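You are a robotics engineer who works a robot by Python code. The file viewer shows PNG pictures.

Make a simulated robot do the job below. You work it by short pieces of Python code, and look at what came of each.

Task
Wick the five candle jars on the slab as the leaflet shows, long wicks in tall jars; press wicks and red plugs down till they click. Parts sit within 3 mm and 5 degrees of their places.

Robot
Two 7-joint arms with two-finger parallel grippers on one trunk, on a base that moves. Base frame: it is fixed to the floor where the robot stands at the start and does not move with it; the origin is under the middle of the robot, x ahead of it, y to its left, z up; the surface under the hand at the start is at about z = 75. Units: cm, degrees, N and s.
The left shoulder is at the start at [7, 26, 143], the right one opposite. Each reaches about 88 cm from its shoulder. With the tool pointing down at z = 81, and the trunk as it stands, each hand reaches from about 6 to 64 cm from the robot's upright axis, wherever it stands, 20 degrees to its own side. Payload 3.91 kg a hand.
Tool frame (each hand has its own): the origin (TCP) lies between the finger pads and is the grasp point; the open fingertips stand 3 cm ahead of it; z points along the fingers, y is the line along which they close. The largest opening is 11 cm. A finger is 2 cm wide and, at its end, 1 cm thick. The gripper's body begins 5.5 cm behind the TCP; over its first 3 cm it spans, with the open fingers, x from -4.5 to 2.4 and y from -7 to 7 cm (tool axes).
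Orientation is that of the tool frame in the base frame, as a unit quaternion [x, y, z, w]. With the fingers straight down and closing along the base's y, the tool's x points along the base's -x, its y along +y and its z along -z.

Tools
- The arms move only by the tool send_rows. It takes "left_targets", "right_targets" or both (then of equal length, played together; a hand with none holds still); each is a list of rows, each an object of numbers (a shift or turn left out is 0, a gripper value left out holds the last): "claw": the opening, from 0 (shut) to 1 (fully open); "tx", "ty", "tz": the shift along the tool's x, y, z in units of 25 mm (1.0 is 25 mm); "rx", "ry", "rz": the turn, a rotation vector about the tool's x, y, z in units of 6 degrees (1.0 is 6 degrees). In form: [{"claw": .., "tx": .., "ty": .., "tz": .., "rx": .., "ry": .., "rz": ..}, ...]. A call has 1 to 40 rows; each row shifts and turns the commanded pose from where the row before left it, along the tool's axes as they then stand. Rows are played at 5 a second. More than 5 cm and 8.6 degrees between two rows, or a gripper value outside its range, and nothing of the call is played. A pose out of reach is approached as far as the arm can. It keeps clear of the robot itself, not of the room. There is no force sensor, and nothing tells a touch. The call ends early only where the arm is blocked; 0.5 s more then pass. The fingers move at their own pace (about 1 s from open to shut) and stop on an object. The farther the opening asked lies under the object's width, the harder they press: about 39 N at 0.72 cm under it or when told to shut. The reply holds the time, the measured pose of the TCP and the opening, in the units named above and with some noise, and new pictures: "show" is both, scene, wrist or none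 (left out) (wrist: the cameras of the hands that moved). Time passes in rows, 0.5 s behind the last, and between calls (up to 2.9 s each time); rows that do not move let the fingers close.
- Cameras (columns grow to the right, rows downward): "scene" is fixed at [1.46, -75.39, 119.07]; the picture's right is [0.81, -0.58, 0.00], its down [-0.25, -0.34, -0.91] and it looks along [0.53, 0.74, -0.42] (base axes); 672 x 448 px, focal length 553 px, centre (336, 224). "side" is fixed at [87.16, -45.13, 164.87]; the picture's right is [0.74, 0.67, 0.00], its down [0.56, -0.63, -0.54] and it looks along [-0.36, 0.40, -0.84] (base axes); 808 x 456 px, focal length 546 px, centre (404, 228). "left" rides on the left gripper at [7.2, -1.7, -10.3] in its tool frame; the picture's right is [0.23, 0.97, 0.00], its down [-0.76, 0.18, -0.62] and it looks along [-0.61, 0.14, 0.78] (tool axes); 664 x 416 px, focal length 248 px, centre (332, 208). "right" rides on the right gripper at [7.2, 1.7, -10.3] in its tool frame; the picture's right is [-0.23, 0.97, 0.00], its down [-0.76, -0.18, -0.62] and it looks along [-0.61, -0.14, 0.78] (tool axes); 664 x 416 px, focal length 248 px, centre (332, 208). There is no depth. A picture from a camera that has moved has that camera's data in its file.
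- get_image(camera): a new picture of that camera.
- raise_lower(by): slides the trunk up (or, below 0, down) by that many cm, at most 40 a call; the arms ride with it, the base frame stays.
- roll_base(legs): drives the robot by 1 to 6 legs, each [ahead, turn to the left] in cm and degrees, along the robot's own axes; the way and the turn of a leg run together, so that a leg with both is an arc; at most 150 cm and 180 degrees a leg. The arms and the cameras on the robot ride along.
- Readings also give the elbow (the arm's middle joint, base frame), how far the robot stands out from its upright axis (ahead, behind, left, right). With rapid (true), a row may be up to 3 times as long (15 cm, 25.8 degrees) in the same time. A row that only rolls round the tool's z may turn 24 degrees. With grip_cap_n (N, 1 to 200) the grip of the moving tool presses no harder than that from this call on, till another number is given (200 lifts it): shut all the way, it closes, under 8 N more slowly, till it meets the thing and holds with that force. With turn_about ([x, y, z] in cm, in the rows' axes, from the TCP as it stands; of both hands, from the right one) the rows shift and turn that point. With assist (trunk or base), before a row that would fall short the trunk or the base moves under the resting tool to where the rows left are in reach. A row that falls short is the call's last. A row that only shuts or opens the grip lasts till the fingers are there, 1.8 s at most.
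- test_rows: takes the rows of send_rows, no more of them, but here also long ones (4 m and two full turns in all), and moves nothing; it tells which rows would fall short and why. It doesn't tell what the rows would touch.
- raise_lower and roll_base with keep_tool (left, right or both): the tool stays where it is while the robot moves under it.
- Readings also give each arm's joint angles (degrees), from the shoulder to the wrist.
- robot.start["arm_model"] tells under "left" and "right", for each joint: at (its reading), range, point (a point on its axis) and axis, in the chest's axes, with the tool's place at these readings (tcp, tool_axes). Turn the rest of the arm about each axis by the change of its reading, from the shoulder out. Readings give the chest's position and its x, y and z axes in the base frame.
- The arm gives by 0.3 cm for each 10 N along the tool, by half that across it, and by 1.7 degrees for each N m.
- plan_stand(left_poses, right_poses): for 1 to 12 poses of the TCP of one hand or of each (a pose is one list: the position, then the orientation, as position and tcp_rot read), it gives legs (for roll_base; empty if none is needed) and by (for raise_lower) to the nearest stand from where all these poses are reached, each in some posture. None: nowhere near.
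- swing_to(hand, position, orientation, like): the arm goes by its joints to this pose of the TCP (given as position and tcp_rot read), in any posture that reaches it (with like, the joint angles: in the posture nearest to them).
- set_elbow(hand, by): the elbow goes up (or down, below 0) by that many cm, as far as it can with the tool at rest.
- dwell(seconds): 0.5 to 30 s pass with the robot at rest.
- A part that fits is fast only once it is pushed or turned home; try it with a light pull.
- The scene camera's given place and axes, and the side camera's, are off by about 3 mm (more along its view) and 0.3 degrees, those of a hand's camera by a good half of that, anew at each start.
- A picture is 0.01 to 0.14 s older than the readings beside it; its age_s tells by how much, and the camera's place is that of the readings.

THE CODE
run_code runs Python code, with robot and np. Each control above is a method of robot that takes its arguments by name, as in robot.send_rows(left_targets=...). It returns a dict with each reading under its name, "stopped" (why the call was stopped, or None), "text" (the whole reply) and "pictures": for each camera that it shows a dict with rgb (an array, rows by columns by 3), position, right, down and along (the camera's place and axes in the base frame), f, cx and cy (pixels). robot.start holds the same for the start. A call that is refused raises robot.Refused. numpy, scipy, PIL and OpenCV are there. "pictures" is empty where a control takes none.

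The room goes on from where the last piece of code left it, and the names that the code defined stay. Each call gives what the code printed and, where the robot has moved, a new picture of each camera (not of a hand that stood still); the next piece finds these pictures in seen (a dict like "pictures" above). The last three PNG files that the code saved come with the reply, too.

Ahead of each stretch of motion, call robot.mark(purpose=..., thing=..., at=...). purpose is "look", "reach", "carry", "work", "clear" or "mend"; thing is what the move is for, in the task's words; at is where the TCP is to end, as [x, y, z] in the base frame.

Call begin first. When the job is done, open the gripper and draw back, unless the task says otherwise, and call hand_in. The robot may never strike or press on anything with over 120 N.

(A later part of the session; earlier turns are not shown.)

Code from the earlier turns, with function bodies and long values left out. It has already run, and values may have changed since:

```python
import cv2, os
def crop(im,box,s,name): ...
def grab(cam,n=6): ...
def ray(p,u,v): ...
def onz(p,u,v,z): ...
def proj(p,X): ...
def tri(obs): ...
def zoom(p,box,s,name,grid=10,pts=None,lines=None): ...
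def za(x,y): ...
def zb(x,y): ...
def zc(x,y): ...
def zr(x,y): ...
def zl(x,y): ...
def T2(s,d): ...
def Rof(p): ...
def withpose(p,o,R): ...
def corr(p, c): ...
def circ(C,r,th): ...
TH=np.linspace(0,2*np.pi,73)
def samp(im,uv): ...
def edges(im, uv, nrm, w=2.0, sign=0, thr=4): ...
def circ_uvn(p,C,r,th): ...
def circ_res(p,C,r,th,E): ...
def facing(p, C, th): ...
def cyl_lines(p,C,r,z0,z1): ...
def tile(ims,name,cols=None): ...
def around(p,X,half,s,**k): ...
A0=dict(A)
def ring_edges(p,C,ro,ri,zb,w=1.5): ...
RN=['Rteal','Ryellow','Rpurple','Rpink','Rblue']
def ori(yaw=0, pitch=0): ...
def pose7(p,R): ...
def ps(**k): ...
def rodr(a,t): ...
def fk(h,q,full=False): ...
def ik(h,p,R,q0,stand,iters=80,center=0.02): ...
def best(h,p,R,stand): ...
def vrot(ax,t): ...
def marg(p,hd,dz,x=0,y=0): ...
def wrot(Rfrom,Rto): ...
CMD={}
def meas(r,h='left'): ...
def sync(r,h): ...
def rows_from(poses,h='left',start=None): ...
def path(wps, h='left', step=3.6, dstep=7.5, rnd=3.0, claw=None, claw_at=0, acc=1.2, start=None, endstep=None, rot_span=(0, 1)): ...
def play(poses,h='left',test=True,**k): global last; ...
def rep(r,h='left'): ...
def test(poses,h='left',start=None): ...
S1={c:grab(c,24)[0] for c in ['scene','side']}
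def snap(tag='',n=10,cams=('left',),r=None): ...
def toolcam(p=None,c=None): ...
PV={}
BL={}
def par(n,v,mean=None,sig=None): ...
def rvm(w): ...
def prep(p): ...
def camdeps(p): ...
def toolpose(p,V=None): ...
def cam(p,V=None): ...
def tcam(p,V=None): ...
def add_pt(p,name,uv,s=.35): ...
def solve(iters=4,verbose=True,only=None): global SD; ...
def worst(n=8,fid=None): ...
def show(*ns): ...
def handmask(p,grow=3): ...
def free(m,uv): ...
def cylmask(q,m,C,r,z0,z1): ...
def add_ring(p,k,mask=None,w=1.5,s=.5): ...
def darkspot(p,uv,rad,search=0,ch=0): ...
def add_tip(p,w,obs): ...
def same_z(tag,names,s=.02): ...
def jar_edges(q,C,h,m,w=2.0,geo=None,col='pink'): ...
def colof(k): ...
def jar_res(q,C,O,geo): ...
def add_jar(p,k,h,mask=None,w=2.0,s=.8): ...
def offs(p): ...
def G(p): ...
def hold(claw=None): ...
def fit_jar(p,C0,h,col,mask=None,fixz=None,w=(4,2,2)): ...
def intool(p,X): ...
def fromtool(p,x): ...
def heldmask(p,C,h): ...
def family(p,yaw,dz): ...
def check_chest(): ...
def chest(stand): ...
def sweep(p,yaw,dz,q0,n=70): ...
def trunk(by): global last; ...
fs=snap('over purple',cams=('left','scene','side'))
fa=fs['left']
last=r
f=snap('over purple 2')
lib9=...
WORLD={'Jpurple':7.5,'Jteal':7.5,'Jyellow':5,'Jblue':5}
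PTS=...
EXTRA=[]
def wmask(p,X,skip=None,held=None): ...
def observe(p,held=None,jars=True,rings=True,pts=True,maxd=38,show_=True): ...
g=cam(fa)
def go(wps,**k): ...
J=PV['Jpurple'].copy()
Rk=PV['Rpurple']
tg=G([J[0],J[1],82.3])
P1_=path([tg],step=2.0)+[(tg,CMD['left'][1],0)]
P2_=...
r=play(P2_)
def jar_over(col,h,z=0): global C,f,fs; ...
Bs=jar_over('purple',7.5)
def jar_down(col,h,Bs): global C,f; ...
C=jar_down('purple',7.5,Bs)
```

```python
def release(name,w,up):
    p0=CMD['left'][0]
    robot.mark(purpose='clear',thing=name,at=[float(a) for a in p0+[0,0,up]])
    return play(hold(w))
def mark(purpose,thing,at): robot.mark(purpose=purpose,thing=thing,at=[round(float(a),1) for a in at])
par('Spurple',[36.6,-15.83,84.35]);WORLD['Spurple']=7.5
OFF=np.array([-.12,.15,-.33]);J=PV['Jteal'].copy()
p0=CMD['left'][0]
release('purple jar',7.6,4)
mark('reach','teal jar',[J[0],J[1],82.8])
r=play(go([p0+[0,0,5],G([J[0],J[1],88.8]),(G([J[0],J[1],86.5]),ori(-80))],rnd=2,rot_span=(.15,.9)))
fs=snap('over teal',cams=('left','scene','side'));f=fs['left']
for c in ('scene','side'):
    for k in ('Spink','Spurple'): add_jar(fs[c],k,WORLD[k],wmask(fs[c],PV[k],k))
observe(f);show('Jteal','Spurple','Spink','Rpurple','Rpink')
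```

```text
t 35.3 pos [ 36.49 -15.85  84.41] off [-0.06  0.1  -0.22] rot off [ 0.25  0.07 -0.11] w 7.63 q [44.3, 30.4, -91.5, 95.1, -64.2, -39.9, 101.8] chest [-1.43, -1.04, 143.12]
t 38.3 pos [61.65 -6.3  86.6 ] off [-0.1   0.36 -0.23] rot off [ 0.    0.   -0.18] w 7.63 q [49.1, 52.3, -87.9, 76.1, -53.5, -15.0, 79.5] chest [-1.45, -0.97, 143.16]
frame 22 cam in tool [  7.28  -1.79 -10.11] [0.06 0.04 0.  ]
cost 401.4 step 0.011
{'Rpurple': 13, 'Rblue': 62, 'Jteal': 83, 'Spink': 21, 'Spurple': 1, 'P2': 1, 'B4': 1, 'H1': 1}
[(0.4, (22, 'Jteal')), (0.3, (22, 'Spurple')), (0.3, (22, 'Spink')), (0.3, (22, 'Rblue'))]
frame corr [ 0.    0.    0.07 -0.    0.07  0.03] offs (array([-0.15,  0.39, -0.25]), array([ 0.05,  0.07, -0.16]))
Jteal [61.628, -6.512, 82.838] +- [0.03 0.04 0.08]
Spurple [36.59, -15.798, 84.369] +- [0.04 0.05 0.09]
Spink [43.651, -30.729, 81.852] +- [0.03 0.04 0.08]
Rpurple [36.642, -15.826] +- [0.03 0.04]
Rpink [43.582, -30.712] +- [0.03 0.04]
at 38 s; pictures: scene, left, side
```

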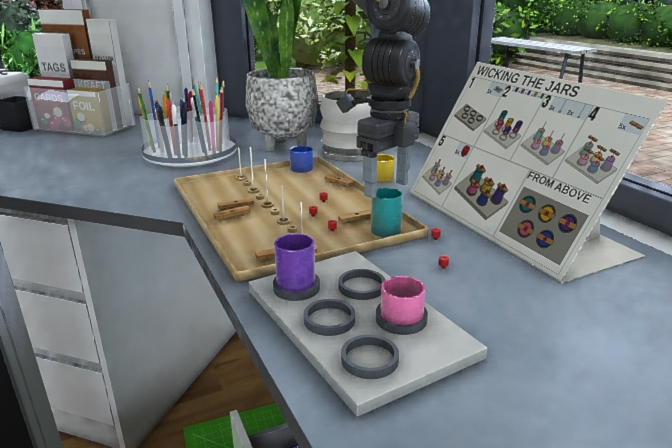

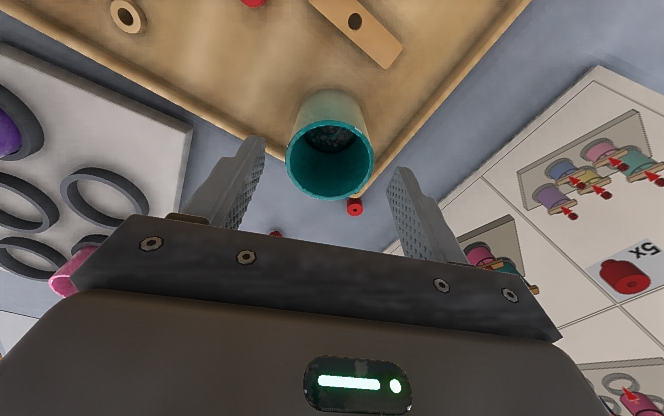

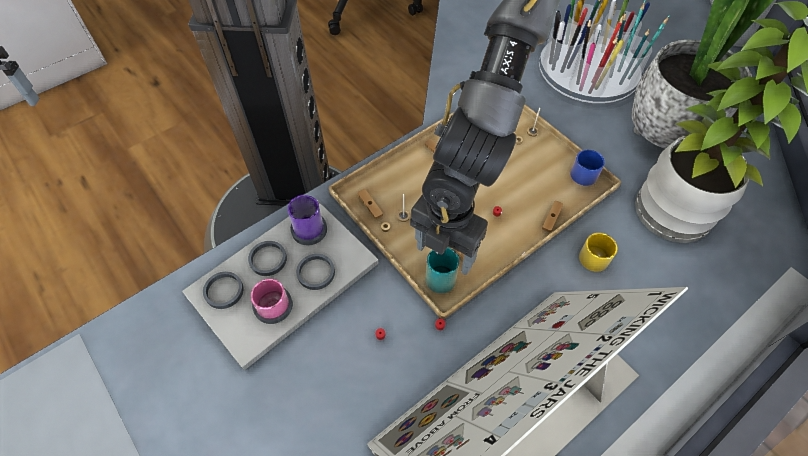

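```python
OFF=np.array([-.15,.2,-.3]);J=PV['Jteal'].copy();Rk=PV['Rteal']
mark('reach','teal jar',[J[0],J[1],82.8])
tg=G([J[0],J[1],82.8])
P1_=path([tg],step=2.0)+[(tg,CMD['left'][1],0)]
OFF=np.array([-.03,.1,-.25])
P2_=go([tg+[0,0,8.3],G([Rk[0],Rk[1],91.0]),(G([Rk[0],Rk[1],86.4]),ori(-110))],step=3.2,rnd=2.5,start=(tg,CMD['left'][1]),rot_span=(.1,.9))
print(test(P1_+P2_))
r=play(P1_,grip_cap_n=18)
WORLD.pop('Jteal')
assert 5.3<r['left_gripper_width']<5.7
mark('carry','teal jar',[Rk[0],Rk[1],84.3])
r=play(P2_)
Bs=jar_over('teal',7.5)
```

```text
every row is in reach
t 41.0 pos [61.64 -6.48 82.81] off [-0.14  0.23 -0.29] rot off [-0.05 -0.41 -0.1 ] w 5.56 q [46.3, 48.2, -88.4, 67.9, -49.1, -13.5, 75.5] chest [-1.48, -0.97, 143.16]
t 45.8 pos [ 34.85 -34.48  86.55] off [-0.19  0.35 -0.1 ] rot off [-0.06 -0.32 -0.11] w 5.56 q [56.9, 5.3, -94.2, 60.4, -65.6, -24.5, 82.3] chest [-1.34, -0.93, 143.12]
frame 25 cam in tool [  7.21  -1.72 -10.16] [-0.    0.1  -0.08]
cost 427.9 step 0.01
{'Rteal': 13, 'Ryellow': 27, 'Rpink': 12, 'Spink': 91}
[(0.5, (25, 'Spink')), (0.3, (25, 'Rpink')), (0.3, (25, 'Ryellow')), (0.2, (25, 'Rteal'))]
frame corr [ 0.08 -0.03 -0.01 -0.02 -0.01 -0.01] offs (array([-0.11,  0.32, -0.18]), array([-0.06, -0.34, -0.08]))
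rim [ 34.94 -34.48  86.43] 0.15179486397197187 63 in tool [0.03 0.   0.04] base [ 34.98 -34.49  78.93] ring [ 34.97 -34.7 ]
at 46 s; pictures: scene, left, side, a.png
```

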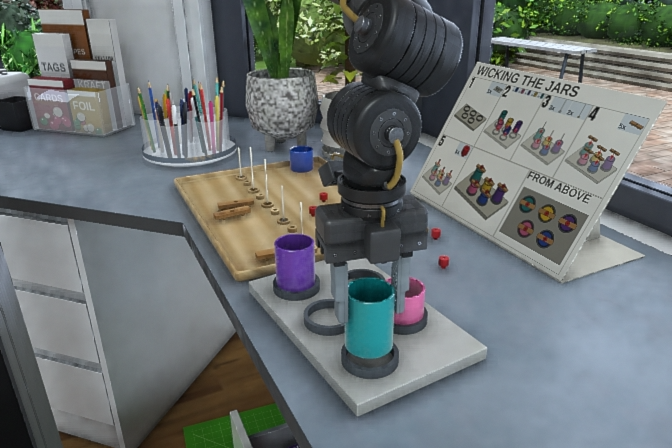

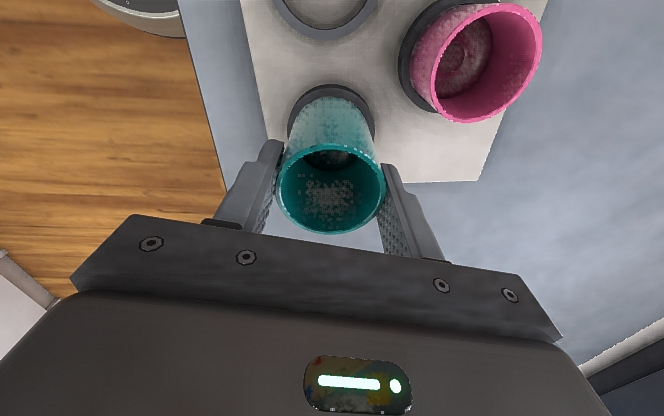

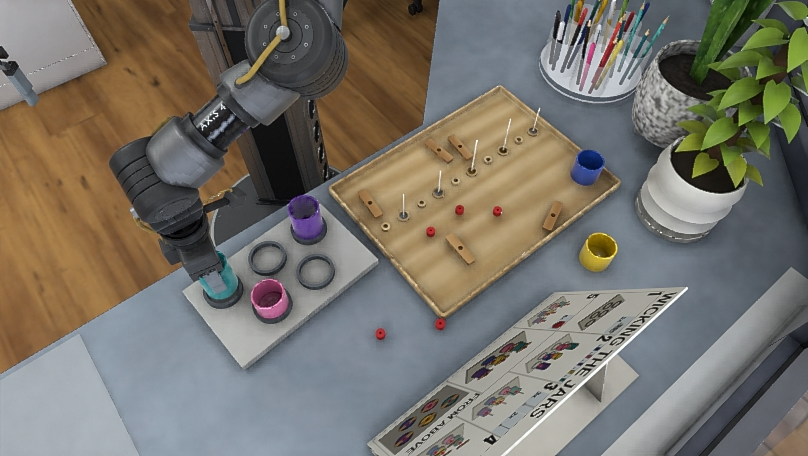

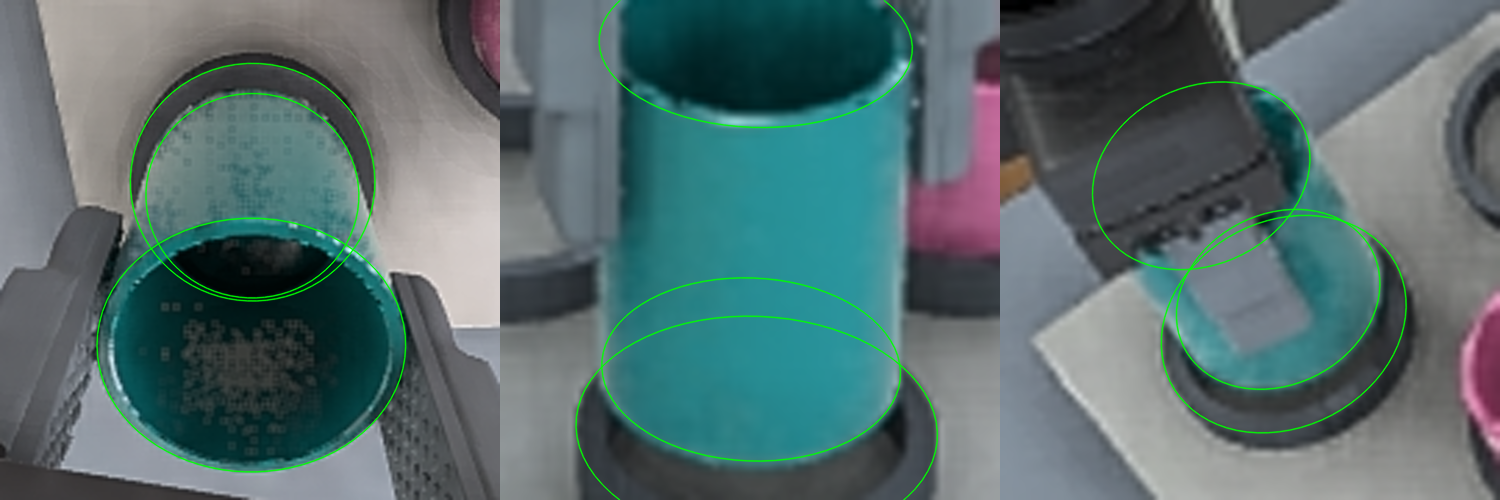

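```python
C=jar_down('teal',7.5,Bs)
yel=PV['Jyellow']
# the plant near the yellow jar
zoom(A0['side'],(560,0,808,300),4,'a.png',grid=20)
zoom(S1['scene'],(220,0,460,190),5,'b.png',grid=20)
```

```text
t 47.2 pos [ 34.9  -34.76  84.32] off [-0.12  0.29 -0.17] rot off [-0.12 -0.23 -0.11] w 5.56 q [55.4, 3.4, -95.4, 54.6, -62.3, -23.2, 78.5] chest [-1.35, -0.89, 143.13]
frame 28 cam in tool [  7.34  -1.72 -10.24] [ 0.05  0.07 -0.04]
cost 466.9 step 0.01
{'Rteal': 13, 'Ryellow': 23, 'Rpink': 11, 'Spink': 79}
[(0.7, (28, 'Spink')), (0.3, (28, 'Ryellow')), (0.3, (28, 'Rpink')), (0.2, (28, 'Rteal'))]
frame corr [-0.01 -0.02  0.06  0.01 -0.01  0.03] offs (array([-0.12,  0.32, -0.14]), array([-0.07, -0.25, -0.07]))
rim [ 34.92 -34.68  84.35] 0.22090434783958274 64 in tool [0.05 0.   0.01] ring [ 34.97 -34.7 ] want z 84.35
at 47 s; pictures: scene, left, side, a.png, b.png
```

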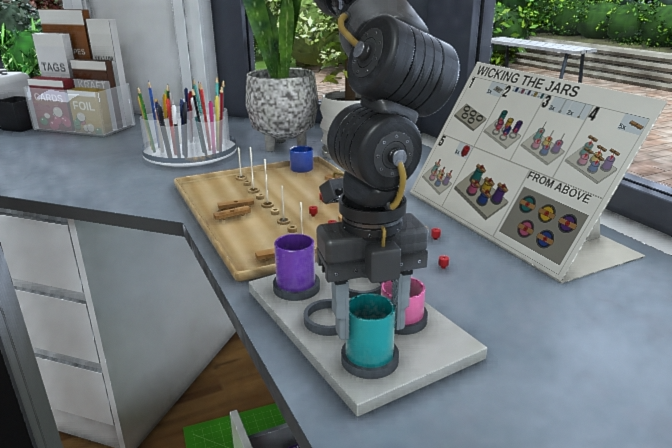

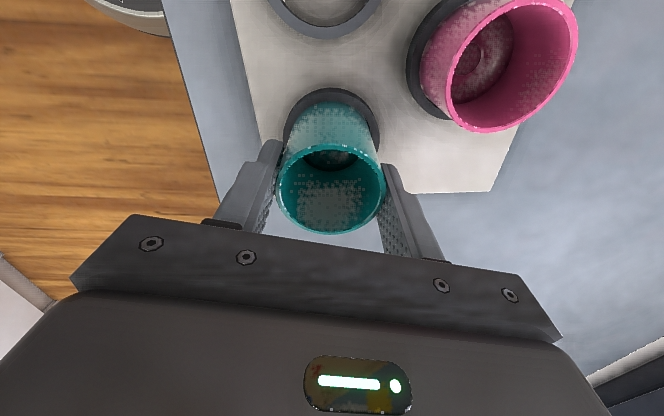

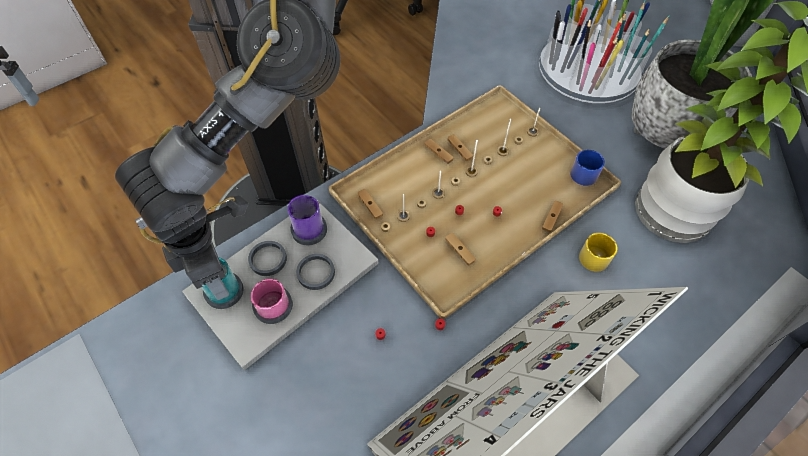

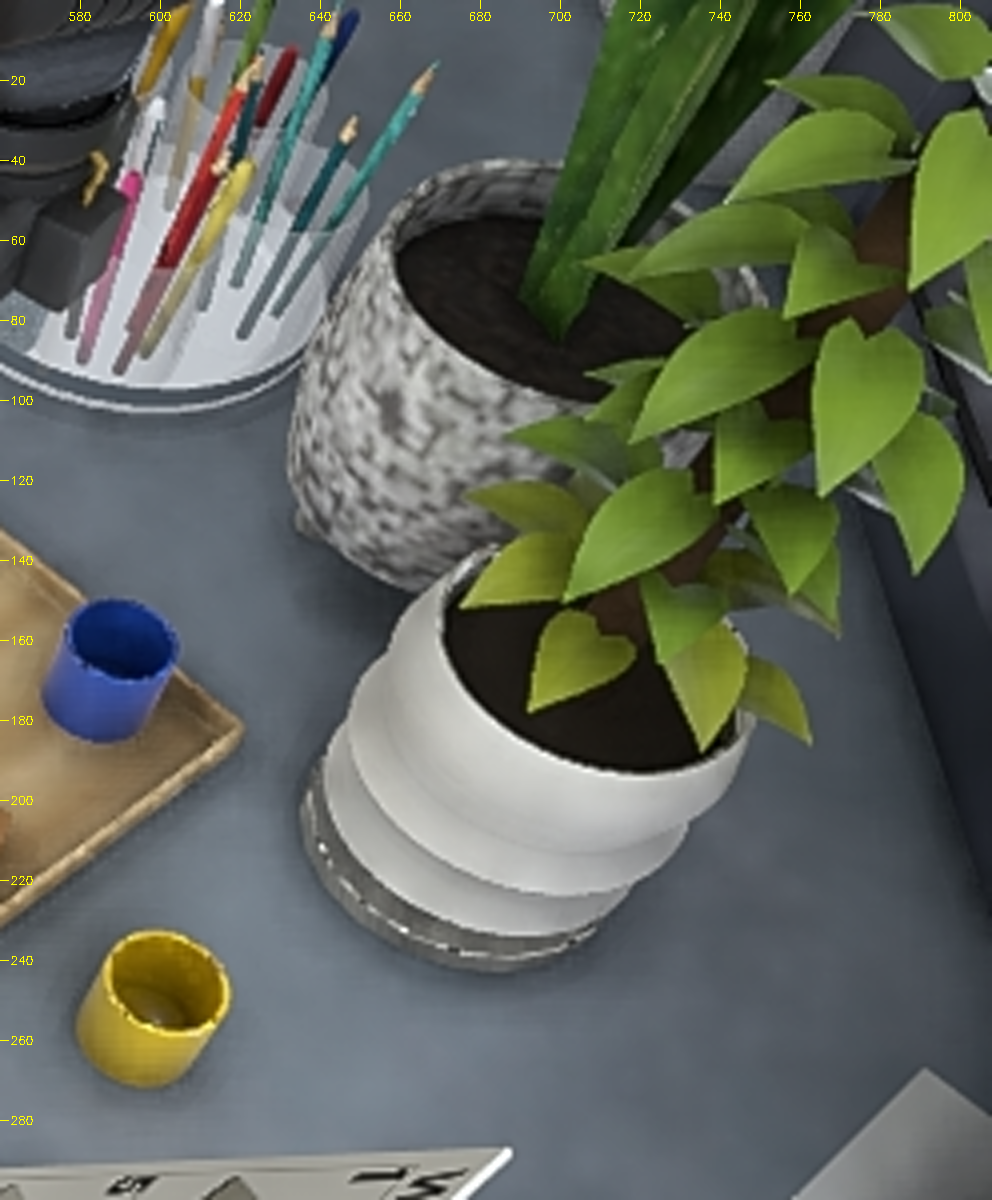

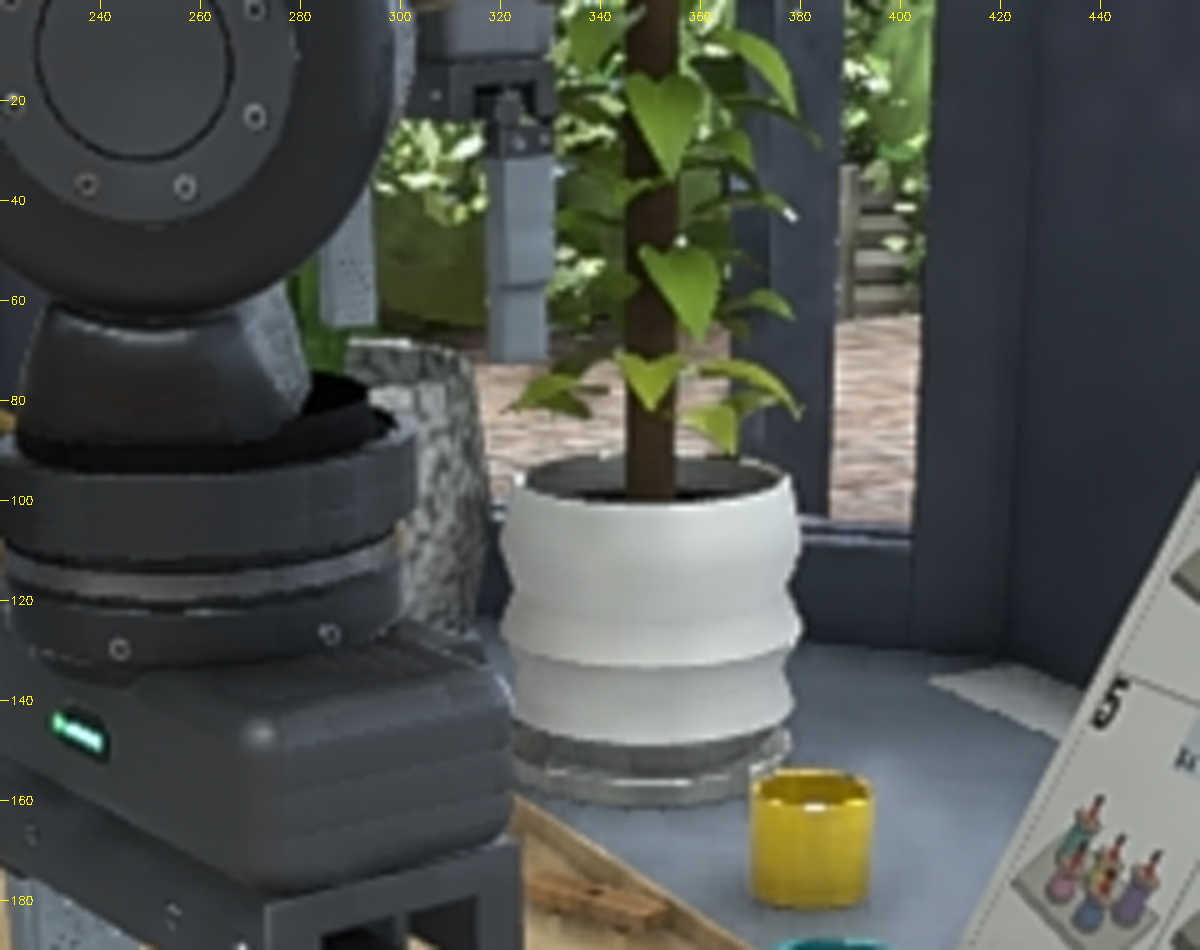

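```python
par('Steal',[34.95,-34.7,84.35]);WORLD['Steal']=7.5
OFF=np.array([-.15,.25,-.3]);J=PV['Jyellow'].copy()
p0=CMD['left'][0]
P2_=go([p0+[0,0,6],(G([J[0],J[1],90.7]),ori(-15))],rnd=3,rot_span=(.1,.95),step=4.2)
print(len(P2_),test(P2_))
release('teal jar',7.6,4)
mark('reach','yellow jar',[J[0],J[1],80.0])
r=play(P2_)
fs=snap('high over yellow',cams=('left','scene','side'));f=fs['left']
for c in ('scene','side'):
    for k in ('Spink','Spurple','Steal'): add_jar(fs[c],k,WORLD[k],wmask(fs[c],PV[k],k))
observe(f);show('Jyellow','Steal','Rteal')
```

```text
22 every row is in reach
t 48.0 pos [ 34.96 -34.8   84.23] off [-0.06  0.25 -0.26] rot off [ 0.04 -0.25  0.21] w 7.58 q [55.3, 3.3, -95.4, 54.2, -62.2, -23.0, 78.3] chest [-1.34, -0.89, 143.12]
t 53.7 pos [80.2  16.22 90.81] off [ 0.02 -0.06 -0.19] rot off [ 0.09 -1.05  0.05] w 7.58 q [49.5, 56.2, -92.1, 22.5, -52.6, 22.8, 101.1] chest [-1.37, -0.99, 143.16]
frame 29 cam in tool [  7.25  -1.58 -10.26] [-0.01 -0.07  0.17]
cost 508.3 step 0.011
{'Jyellow': 91}
[(0.3, (29, 'Jyellow'))]
frame corr [-0.02  0.01  0.02  0.01  0.01  0.  ] offs (array([-0.  ,  0.01, -0.2 ]), array([ 0.12, -1.03, -0.06]))
Jyellow [80.056, 16.526, 79.871] +- [0.05 0.04 0.09]
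Steal [34.932, -34.68, 84.392] +- [0.03 0.04 0.08]
Rteal [34.972, -34.695] +- [0.03 0.04]
at 54 s; pictures: scene, left, side
```

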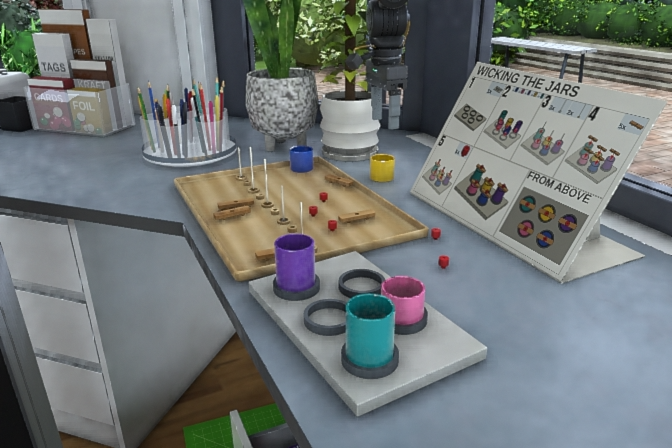

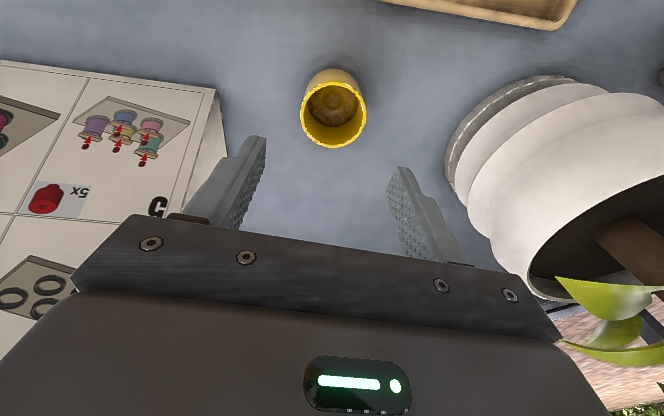

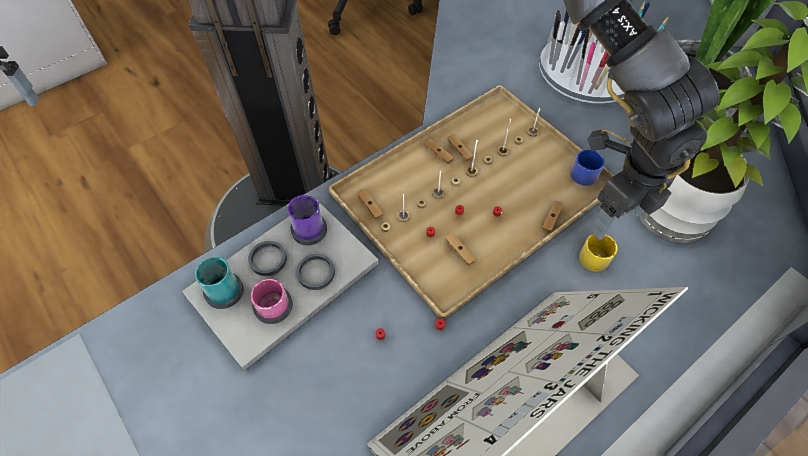

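```python
J=PV['Jyellow'].copy()
r=trunk(-10)
f=snap('at yellow');observe(f);show('Jyellow')
OFF=offs(f)[0];J=PV['Jyellow'].copy()
tg=G([J[0],J[1],79.95]);Rr=CMD['left'][1]
r=play(path([tg],step=1.0)+[(tg,Rr,0)],grip_cap_n=18)
WORLD.pop('Jyellow')
```

```text
t 55.5 pos [80.2  16.37 80.84] off [ 0.02  0.09 -0.16] rot off [ 0.09 -1.05 -0.06] w 7.58 q [49.3, 56.3, -90.8, 22.5, -53.3, 21.9, 100.3] chest [-1.35, -0.93, 133.2]
None [-84.0, 10.0]
frame 32 cam in tool [  7.28  -1.8  -10.37] [-0.08 -0.07  0.04]
cost 529.3 step 0.012
{'Jyellow': 88}
[(0.5, (32, 'Jyellow'))]
frame corr [ 0.01  0.02  0.01  0.    0.   -0.  ] offs (array([-0.02,  0.07, -0.11]), array([ 0.08, -1.07, -0.12]))
Jyellow [80.054, 16.512, 79.864] +- [0.04 0.03 0.08]
t 57.2 pos [79.96 16.5  79.99] off [-0.11  0.06 -0.07] rot off [ 0.11 -0.94 -0.29] w 5.51 q [48.5, 54.4, -93.1, 19.4, -51.7, 24.8, 100.7] chest [-1.33, -0.96, 133.2]
at 57 s; pictures: scene, right, left, side
```

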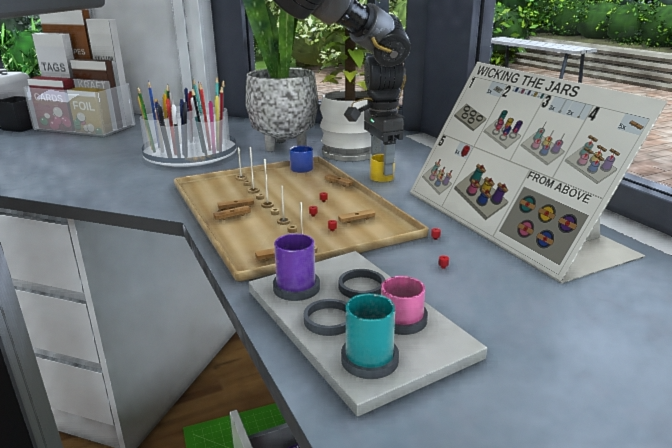

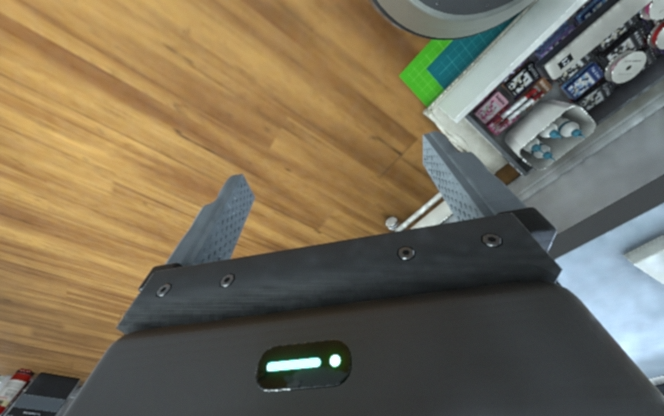

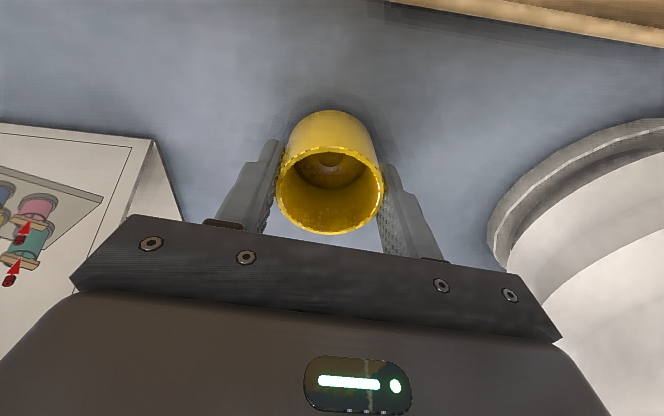

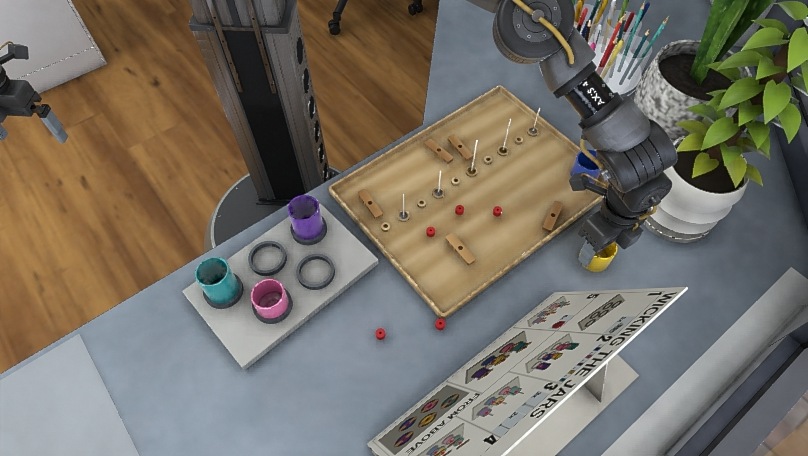

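```python
Rk=PV['Ryellow'];Rgrip=meas(last)[1]
mark('carry','yellow jar',[Rk[0],Rk[1],82.0])
r=trunk(10)
OFF=np.array([-.05,.2,-.15])
p0=CMD['left'][0]
P2_=go([G([Rk[0],Rk[1],90.6]),(G([Rk[0],Rk[1],84.0]),ori(-95))],step=3.8,rnd=2.0,rot_span=(0,.8))
r=play(P2_)
Bs=jar_over('yellow',5)
```

```text
t 59.1 pos [80.13 16.43 89.73] off [ 0.06 -0.01 -0.33] rot off [ 0.18 -1.29 -0.17] w 5.49 q [48.9, 55.5, -95.7, 22.5, -49.5, 25.0, 104.1] chest [-1.37, -1.01, 143.01]
None [-94.0, 0.0]
t 64.4 pos [ 35.77 -25.23  83.85] off [-0.09  0.21 -0.3 ] rot off [-0.01 -0.16  0.22] w 5.49 q [53.2, 17.3, -99.3, 78.6, -60.9, -29.9, 102.8] chest [-1.38, -1.17, 143.28]
frame 33 cam in tool [  7.25  -1.71 -10.39] [-0.05 -0.08  0.23]
cost 558.4 step 0.014
{'Rteal': 1, 'Ryellow': 13, 'Rpink': 6, 'Rblue': 74, 'Spink': 27, 'Spurple': 29}
[(0.9, (33, 'Spurple')), (0.4, (33, 'Spink')), (0.3, (33, 'Ryellow')), (0.3, (33, 'Rblue'))]
frame corr [ 0.03 -0.01  0.03  0.02 -0.07 -0.03] offs (array([-0.07,  0.22, -0.22]), array([ 0.01, -0.28,  0.05]))
rim [ 35.78 -25.39  83.71] 0.2514763896414228 63 in tool [-0.17  0.01  0.22] base [ 35.8  -25.39  78.71] ring [ 35.8  -25.24]
at 64 s; pictures: scene, right, left, side, a.png
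```

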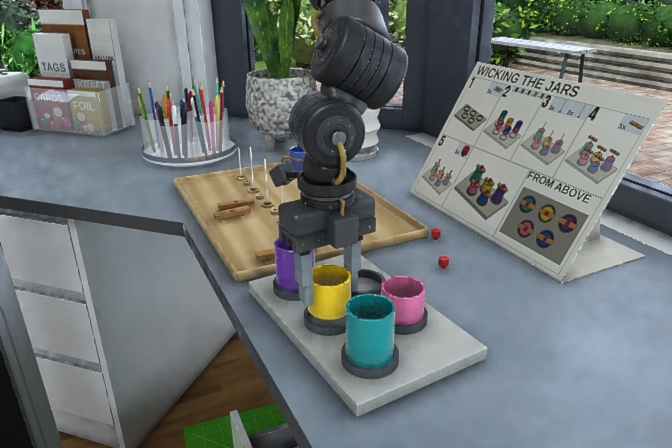

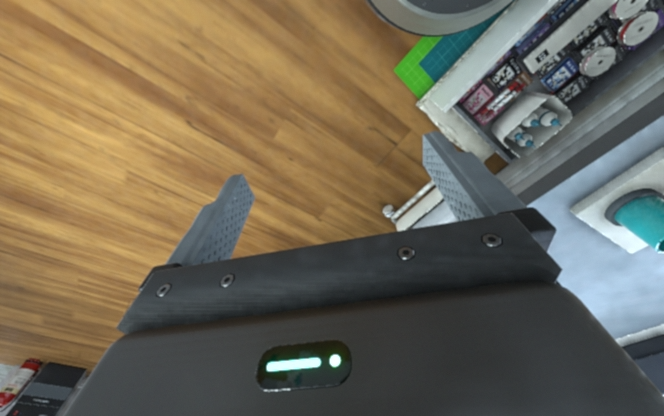

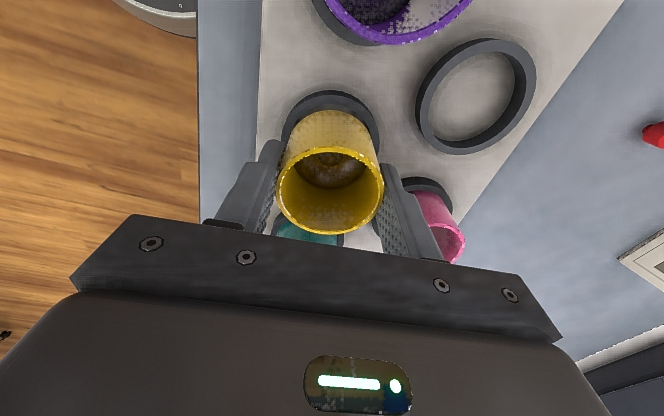

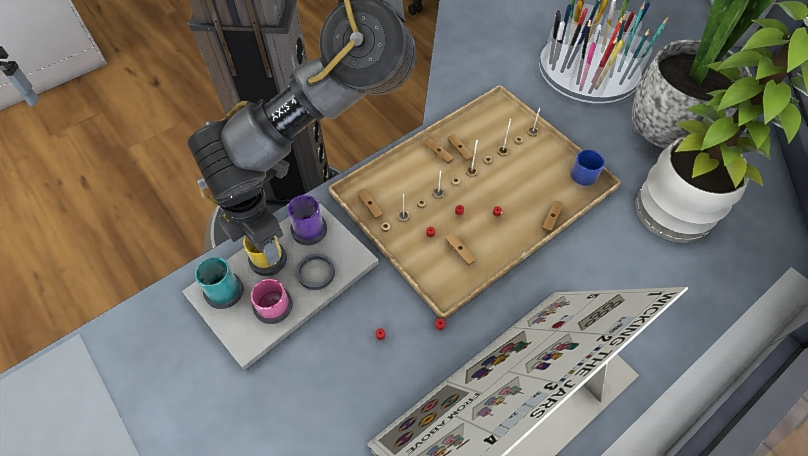

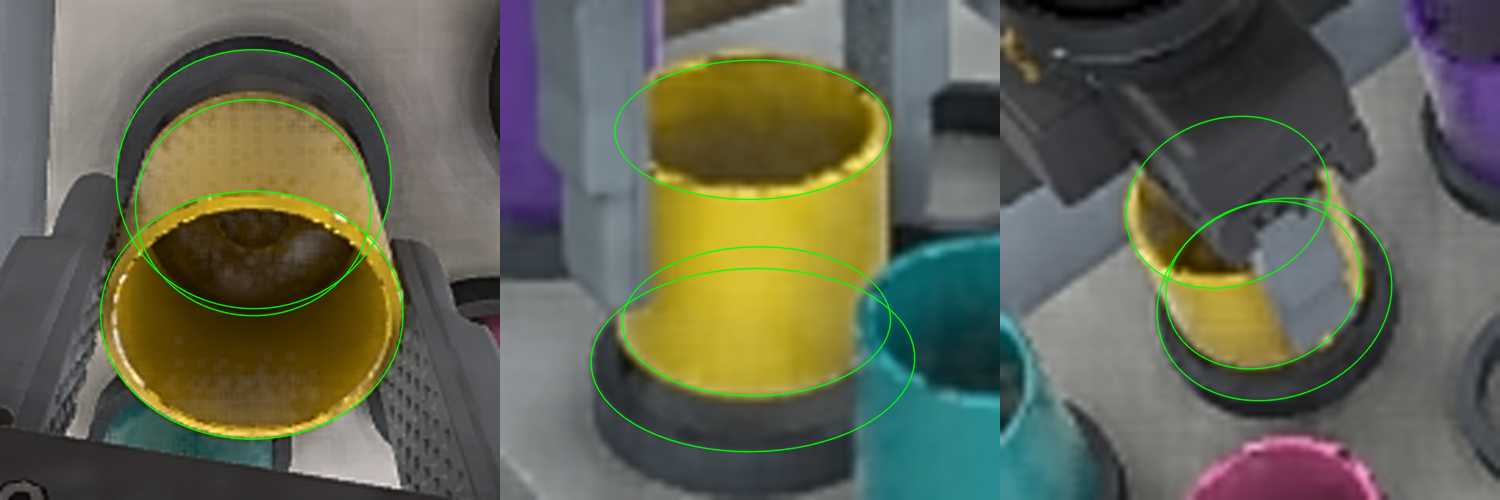

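```python
Bs=np.array([35.79,-25.28,78.8]);C=jar_down('yellow',5,Bs)
```

```text
t 65.8 pos [ 35.82 -25.13  81.98] off [-0.05  0.27 -0.14] rot off [-0.26 -0.39  0.06] w 5.48 q [51.5, 16.4, -100.1, 75.0, -57.6, -29.8, 99.7] chest [-1.35, -1.18, 143.29]
frame 36 cam in tool [  7.2   -1.79 -10.35] [0.04 0.03 0.09]
cost 589.0 step 0.01
{'Rteal': 4, 'Ryellow': 12, 'Rpurple': 1, 'Rpink': 5, 'Rblue': 71, 'Spink': 15, 'Spurple': 31}
[(1.0, (36, 'Spurple')), (0.4, (36, 'Spink')), (0.3, (36, 'Ryellow')), (0.3, (36, 'Rteal'))]
frame corr [-0.03 -0.01  0.01  0.07 -0.    0.02] offs (array([-0.12,  0.26, -0.11]), array([-0.15, -0.43,  0.03]))
rim [ 35.75 -25.26  81.86] 0.2632316871395557 64 in tool [-0.12  0.02  0.16] ring [ 35.8  -25.24] want z 81.85
at 66 s; pictures: scene, left, side
```

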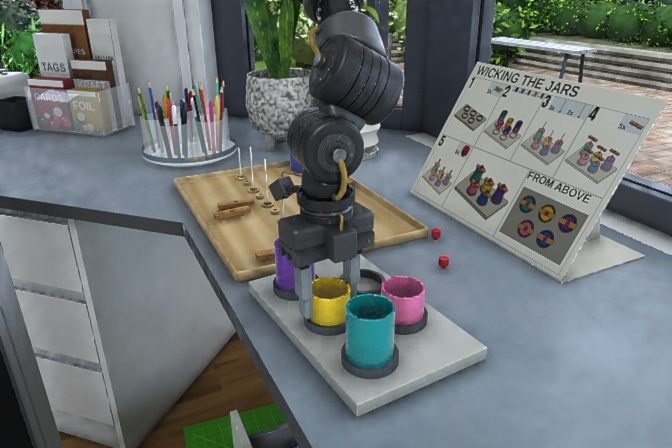

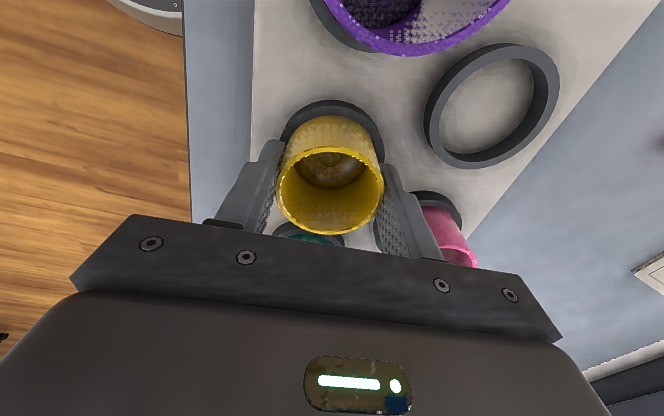

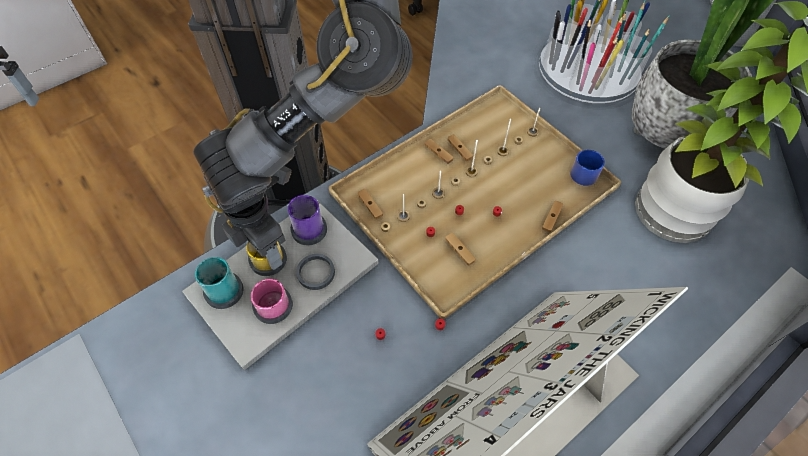

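```python
par('Syellow',[35.78,-25.24,81.85]);WORLD['Syellow']=5
OFF=np.array([-.05,.1,-.2]);J=PV['Jblue'].copy()
p0=CMD['left'][0]
P2_=go([p0+[0,0,8.3],G([J[0],J[1],90.3]),(G([J[0],J[1],85.0]),ori(-20))],rnd=3,rot_span=(.15,.9),step=4.2)
print(len(P2_),test(P2_))
release('yellow jar',7.6,4)
mark('reach','blue jar',[J[0],J[1],80.4])
r=play(P2_)
fs=snap('over blue',cams=('left','scene','side'));f=fs['left']
for c in ('scene','side'):
    for k in ('Spink','Spurple','Steal','Syellow'): add_jar(fs[c],k,WORLD[k],wmask(fs[c],PV[k],k))
observe(f);show('Jblue','Syellow','Ryellow')
```

```text
22 every row is in reach
t 66.5 pos [ 35.78 -25.21  81.91] off [-0.09  0.19 -0.21] rot off [0.08 0.08 0.22] w 7.58 q [51.4, 16.3, -100.1, 74.5, -57.6, -29.2, 99.3] chest [-1.38, -1.16, 143.28]
t 71.4 pos [67.95 32.28 84.9 ] off [-0.09  0.41 -0.3 ] rot off [-0.25 -0.07  0.08] w 7.58 q [27.6, 76.0, -103.7, 60.7, -15.1, 16.1, 120.7] chest [-0.63, 1.0, 142.91]
frame 37 cam in tool [  7.25  -1.73 -10.21] [-0.06 -0.04  0.15]
cost 645.6 step 0.013
{'Jblue': 91, 'B5': 1}
[(0.4, (37, 'Jblue')), (0.2, (37, 'B5'))]
frame corr [ 0.02  0.    0.02 -0.02  0.   -0.  ] offs (array([-0.09,  0.4 , -0.33]), array([-0.23, -0.09, -0.02]))
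Jblue [67.977, 31.95, 80.347] +- [0.04 0.04 0.09]
Syellow [35.773, -25.21, 81.88] +- [0.03 0.04 0.08]
Ryellow [35.805, -25.245] +- [0.02 0.03]
at 71 s; pictures: scene, right, left, side
```

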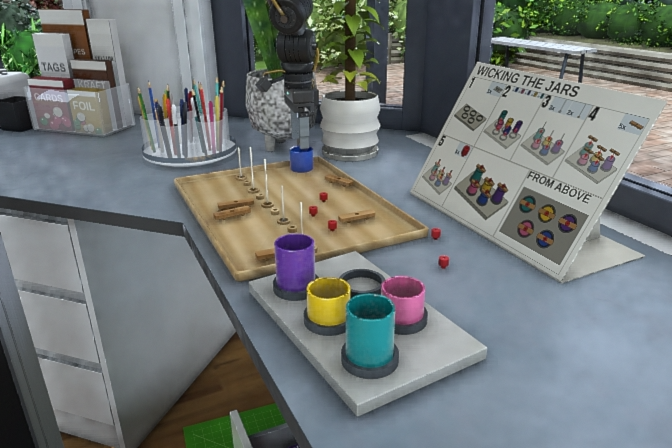

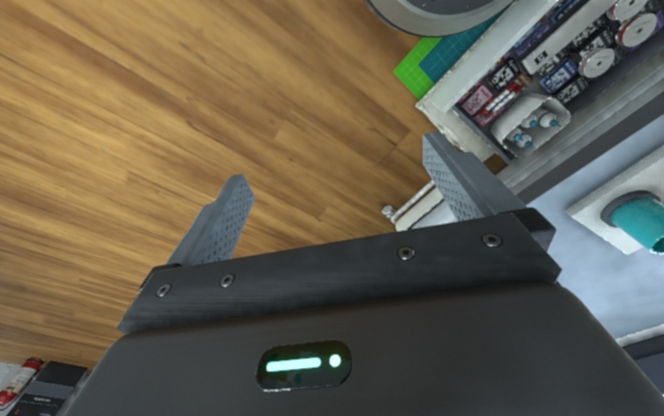

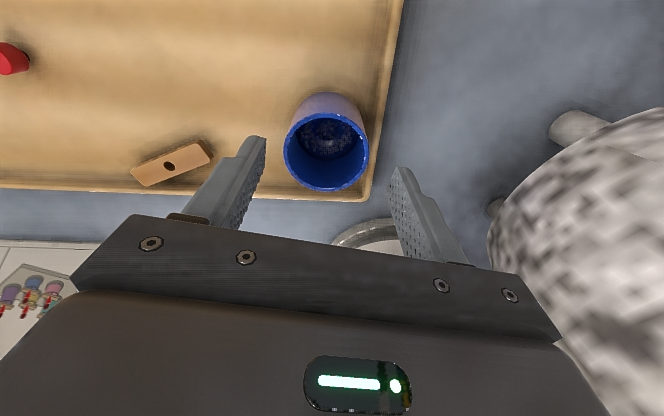

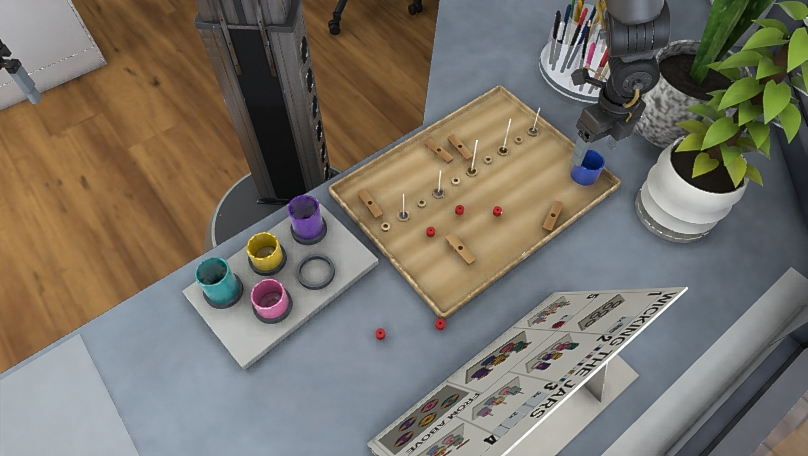

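```python
OFF=np.array([-.1,.3,-.3]);J=PV['Jblue'].copy();Rk=PV['Rblue']
mark('reach','blue jar',[J[0],J[1],80.45])
tg=G([J[0],J[1],80.45])
P1_=path([tg],step=2.0)+[(tg,CMD['left'][1],0)]
OFF=np.array([-.1,.22,-.22])
P2_=go([tg+[0,0,9.5],G([Rk[0],Rk[1],90.3]),(G([Rk[0],Rk[1],84.1]),ori(-95))],step=3.8,rnd=3,start=(tg,CMD['left'][1]),rot_span=(.15,.85))
print(test(P1_+P2_))
r=play(P1_,grip_cap_n=18)
WORLD.pop('Jblue')
assert 5.3<r['left_gripper_width']<5.7
mark('carry','blue jar',[Rk[0],Rk[1],82.0])
r=play(P2_)
Bs=jar_over('blue',5)
```

```text
every row is in reach
t 74.4 pos [67.9  31.84 80.77] off [-0.18  0.19  0.02] rot off [ 0.09 -0.13 -0.15] w 5.58 q [21.2, 66.4, -102.5, 45.0, -10.4, 22.9, 122.4] chest [-1.32, -0.9, 142.95]
t 79.3 pos [ 44.29 -21.6   84.03] off [-0.19 -0.15 -0.29] rot off [-0.09 -0.24  0.06] w 5.58 q [53.9, 27.8, -98.2, 79.1, -57.2, -25.8, 92.4] chest [-1.4, -1.12, 143.17]
frame 40 cam in tool [  7.35  -1.8  -10.35] [-0.09  0.17  0.12]
cost 698.6 step 0.018
{'Ryellow': 12, 'Rpurple': 9, 'Rpink': 1, 'Rblue': 13, 'Spink': 1, 'Spurple': 48, 'Syellow': 34, 'P1': 1}
[(1.0, (40, 'Spurple')), (0.5, (40, 'Syellow')), (0.4, (40, 'Spink')), (0.3, (40, 'Rpurple'))]
frame corr [-0.    0.07 -0.    0.01 -0.08  0.02] offs (array([-0.22, -0.01, -0.27]), array([-0.1 , -0.42,  0.06]))
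rim [ 44.25 -21.55  83.58] 0.2280921428992607 67 in tool [-0.08 -0.    0.47] base [ 44.28 -21.55  78.58] ring [ 44.38 -21.23]
at 79 s; pictures: scene, right, left, side, a.png
```

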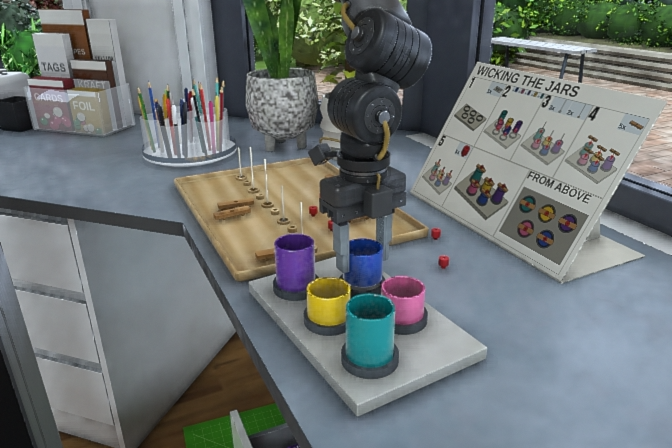

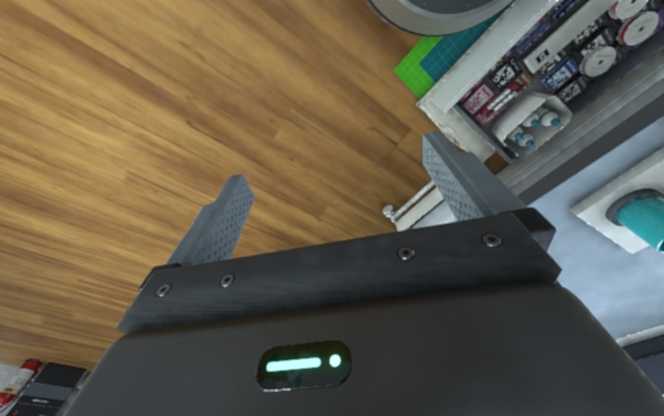

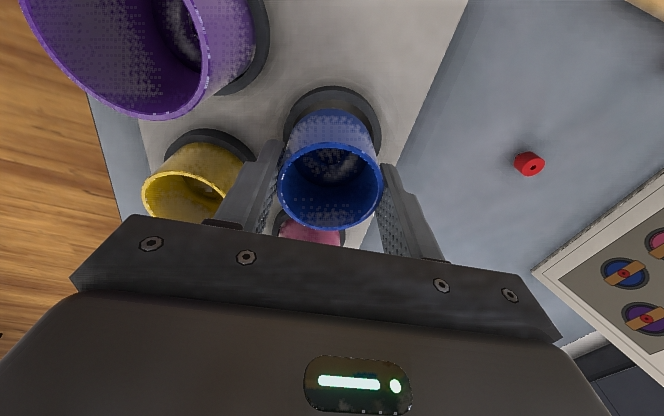

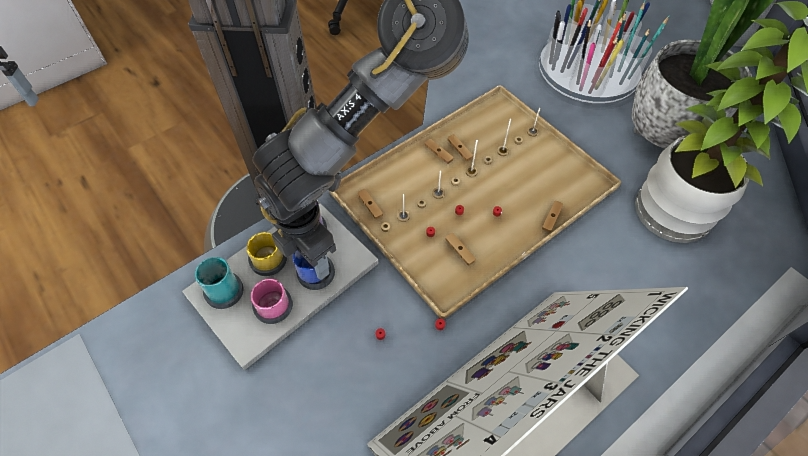

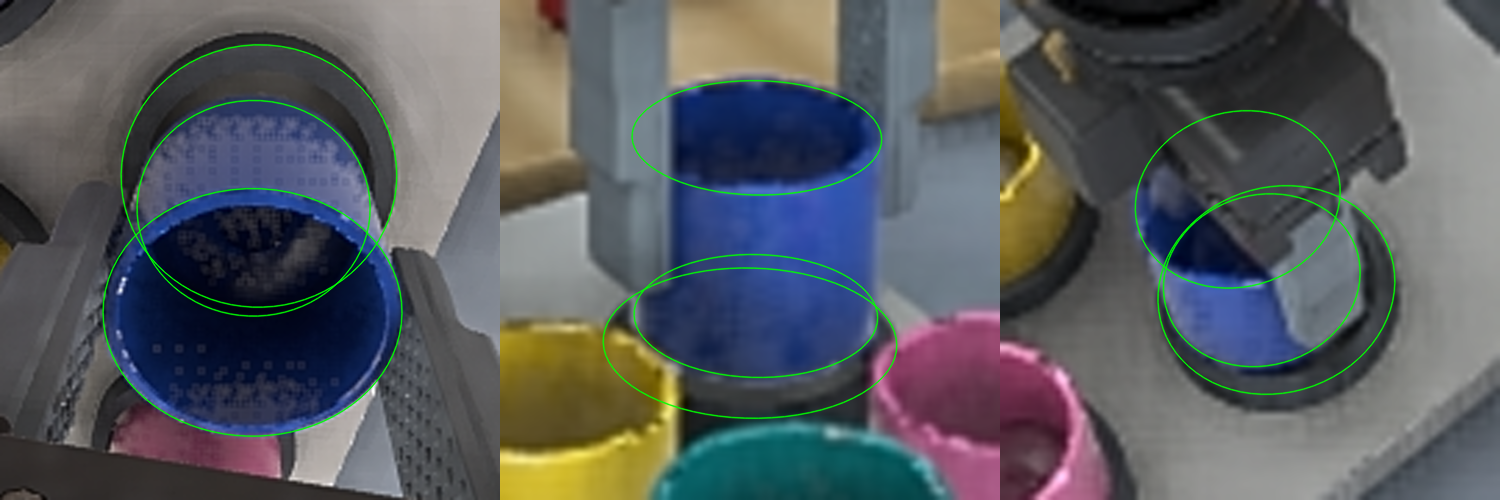

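```python
p0=CMD['left'][0];Rr=CMD['left'][1]
r=play([(p0+[.09,.24,-.2],Rr,None)])
Bs=jar_over('blue',5,.47)
```

```text
t 79.8 pos [ 44.41 -21.24  83.86] off [-0.16 -0.03 -0.26] rot off [-0.09 -0.24  0.06] w 5.58 q [53.7, 28.2, -98.3, 79.4, -56.9, -25.9, 92.2] chest [-1.38, -1.09, 143.17]
frame 43 cam in tool [  7.37  -1.67 -10.34] [-0.01  0.06  0.06]
cost 751.8 step 0.02
{'Ryellow': 11, 'Rpurple': 8, 'Rpink': 2, 'Rblue': 12, 'Spurple': 52, 'Syellow': 32, 'P1': 1}
[(0.9, (43, 'Spurple')), (0.5, (43, 'P1')), (0.5, (43, 'Syellow')), (0.4, (43, 'Rpurple'))]
frame corr [-0.03  0.03  0.07 -0.04 -0.1   0.05] offs (array([-0.16,  0.07, -0.17]), array([-0.11, -0.38,  0.08]))
rim [ 44.39 -21.23  83.47] 0.20526153006922948 67 in tool [-0.1  -0.01  0.48] base [ 44.42 -21.24  78.47] ring [ 44.38 -21.24]
at 80 s; pictures: scene, left, side, a.png
```

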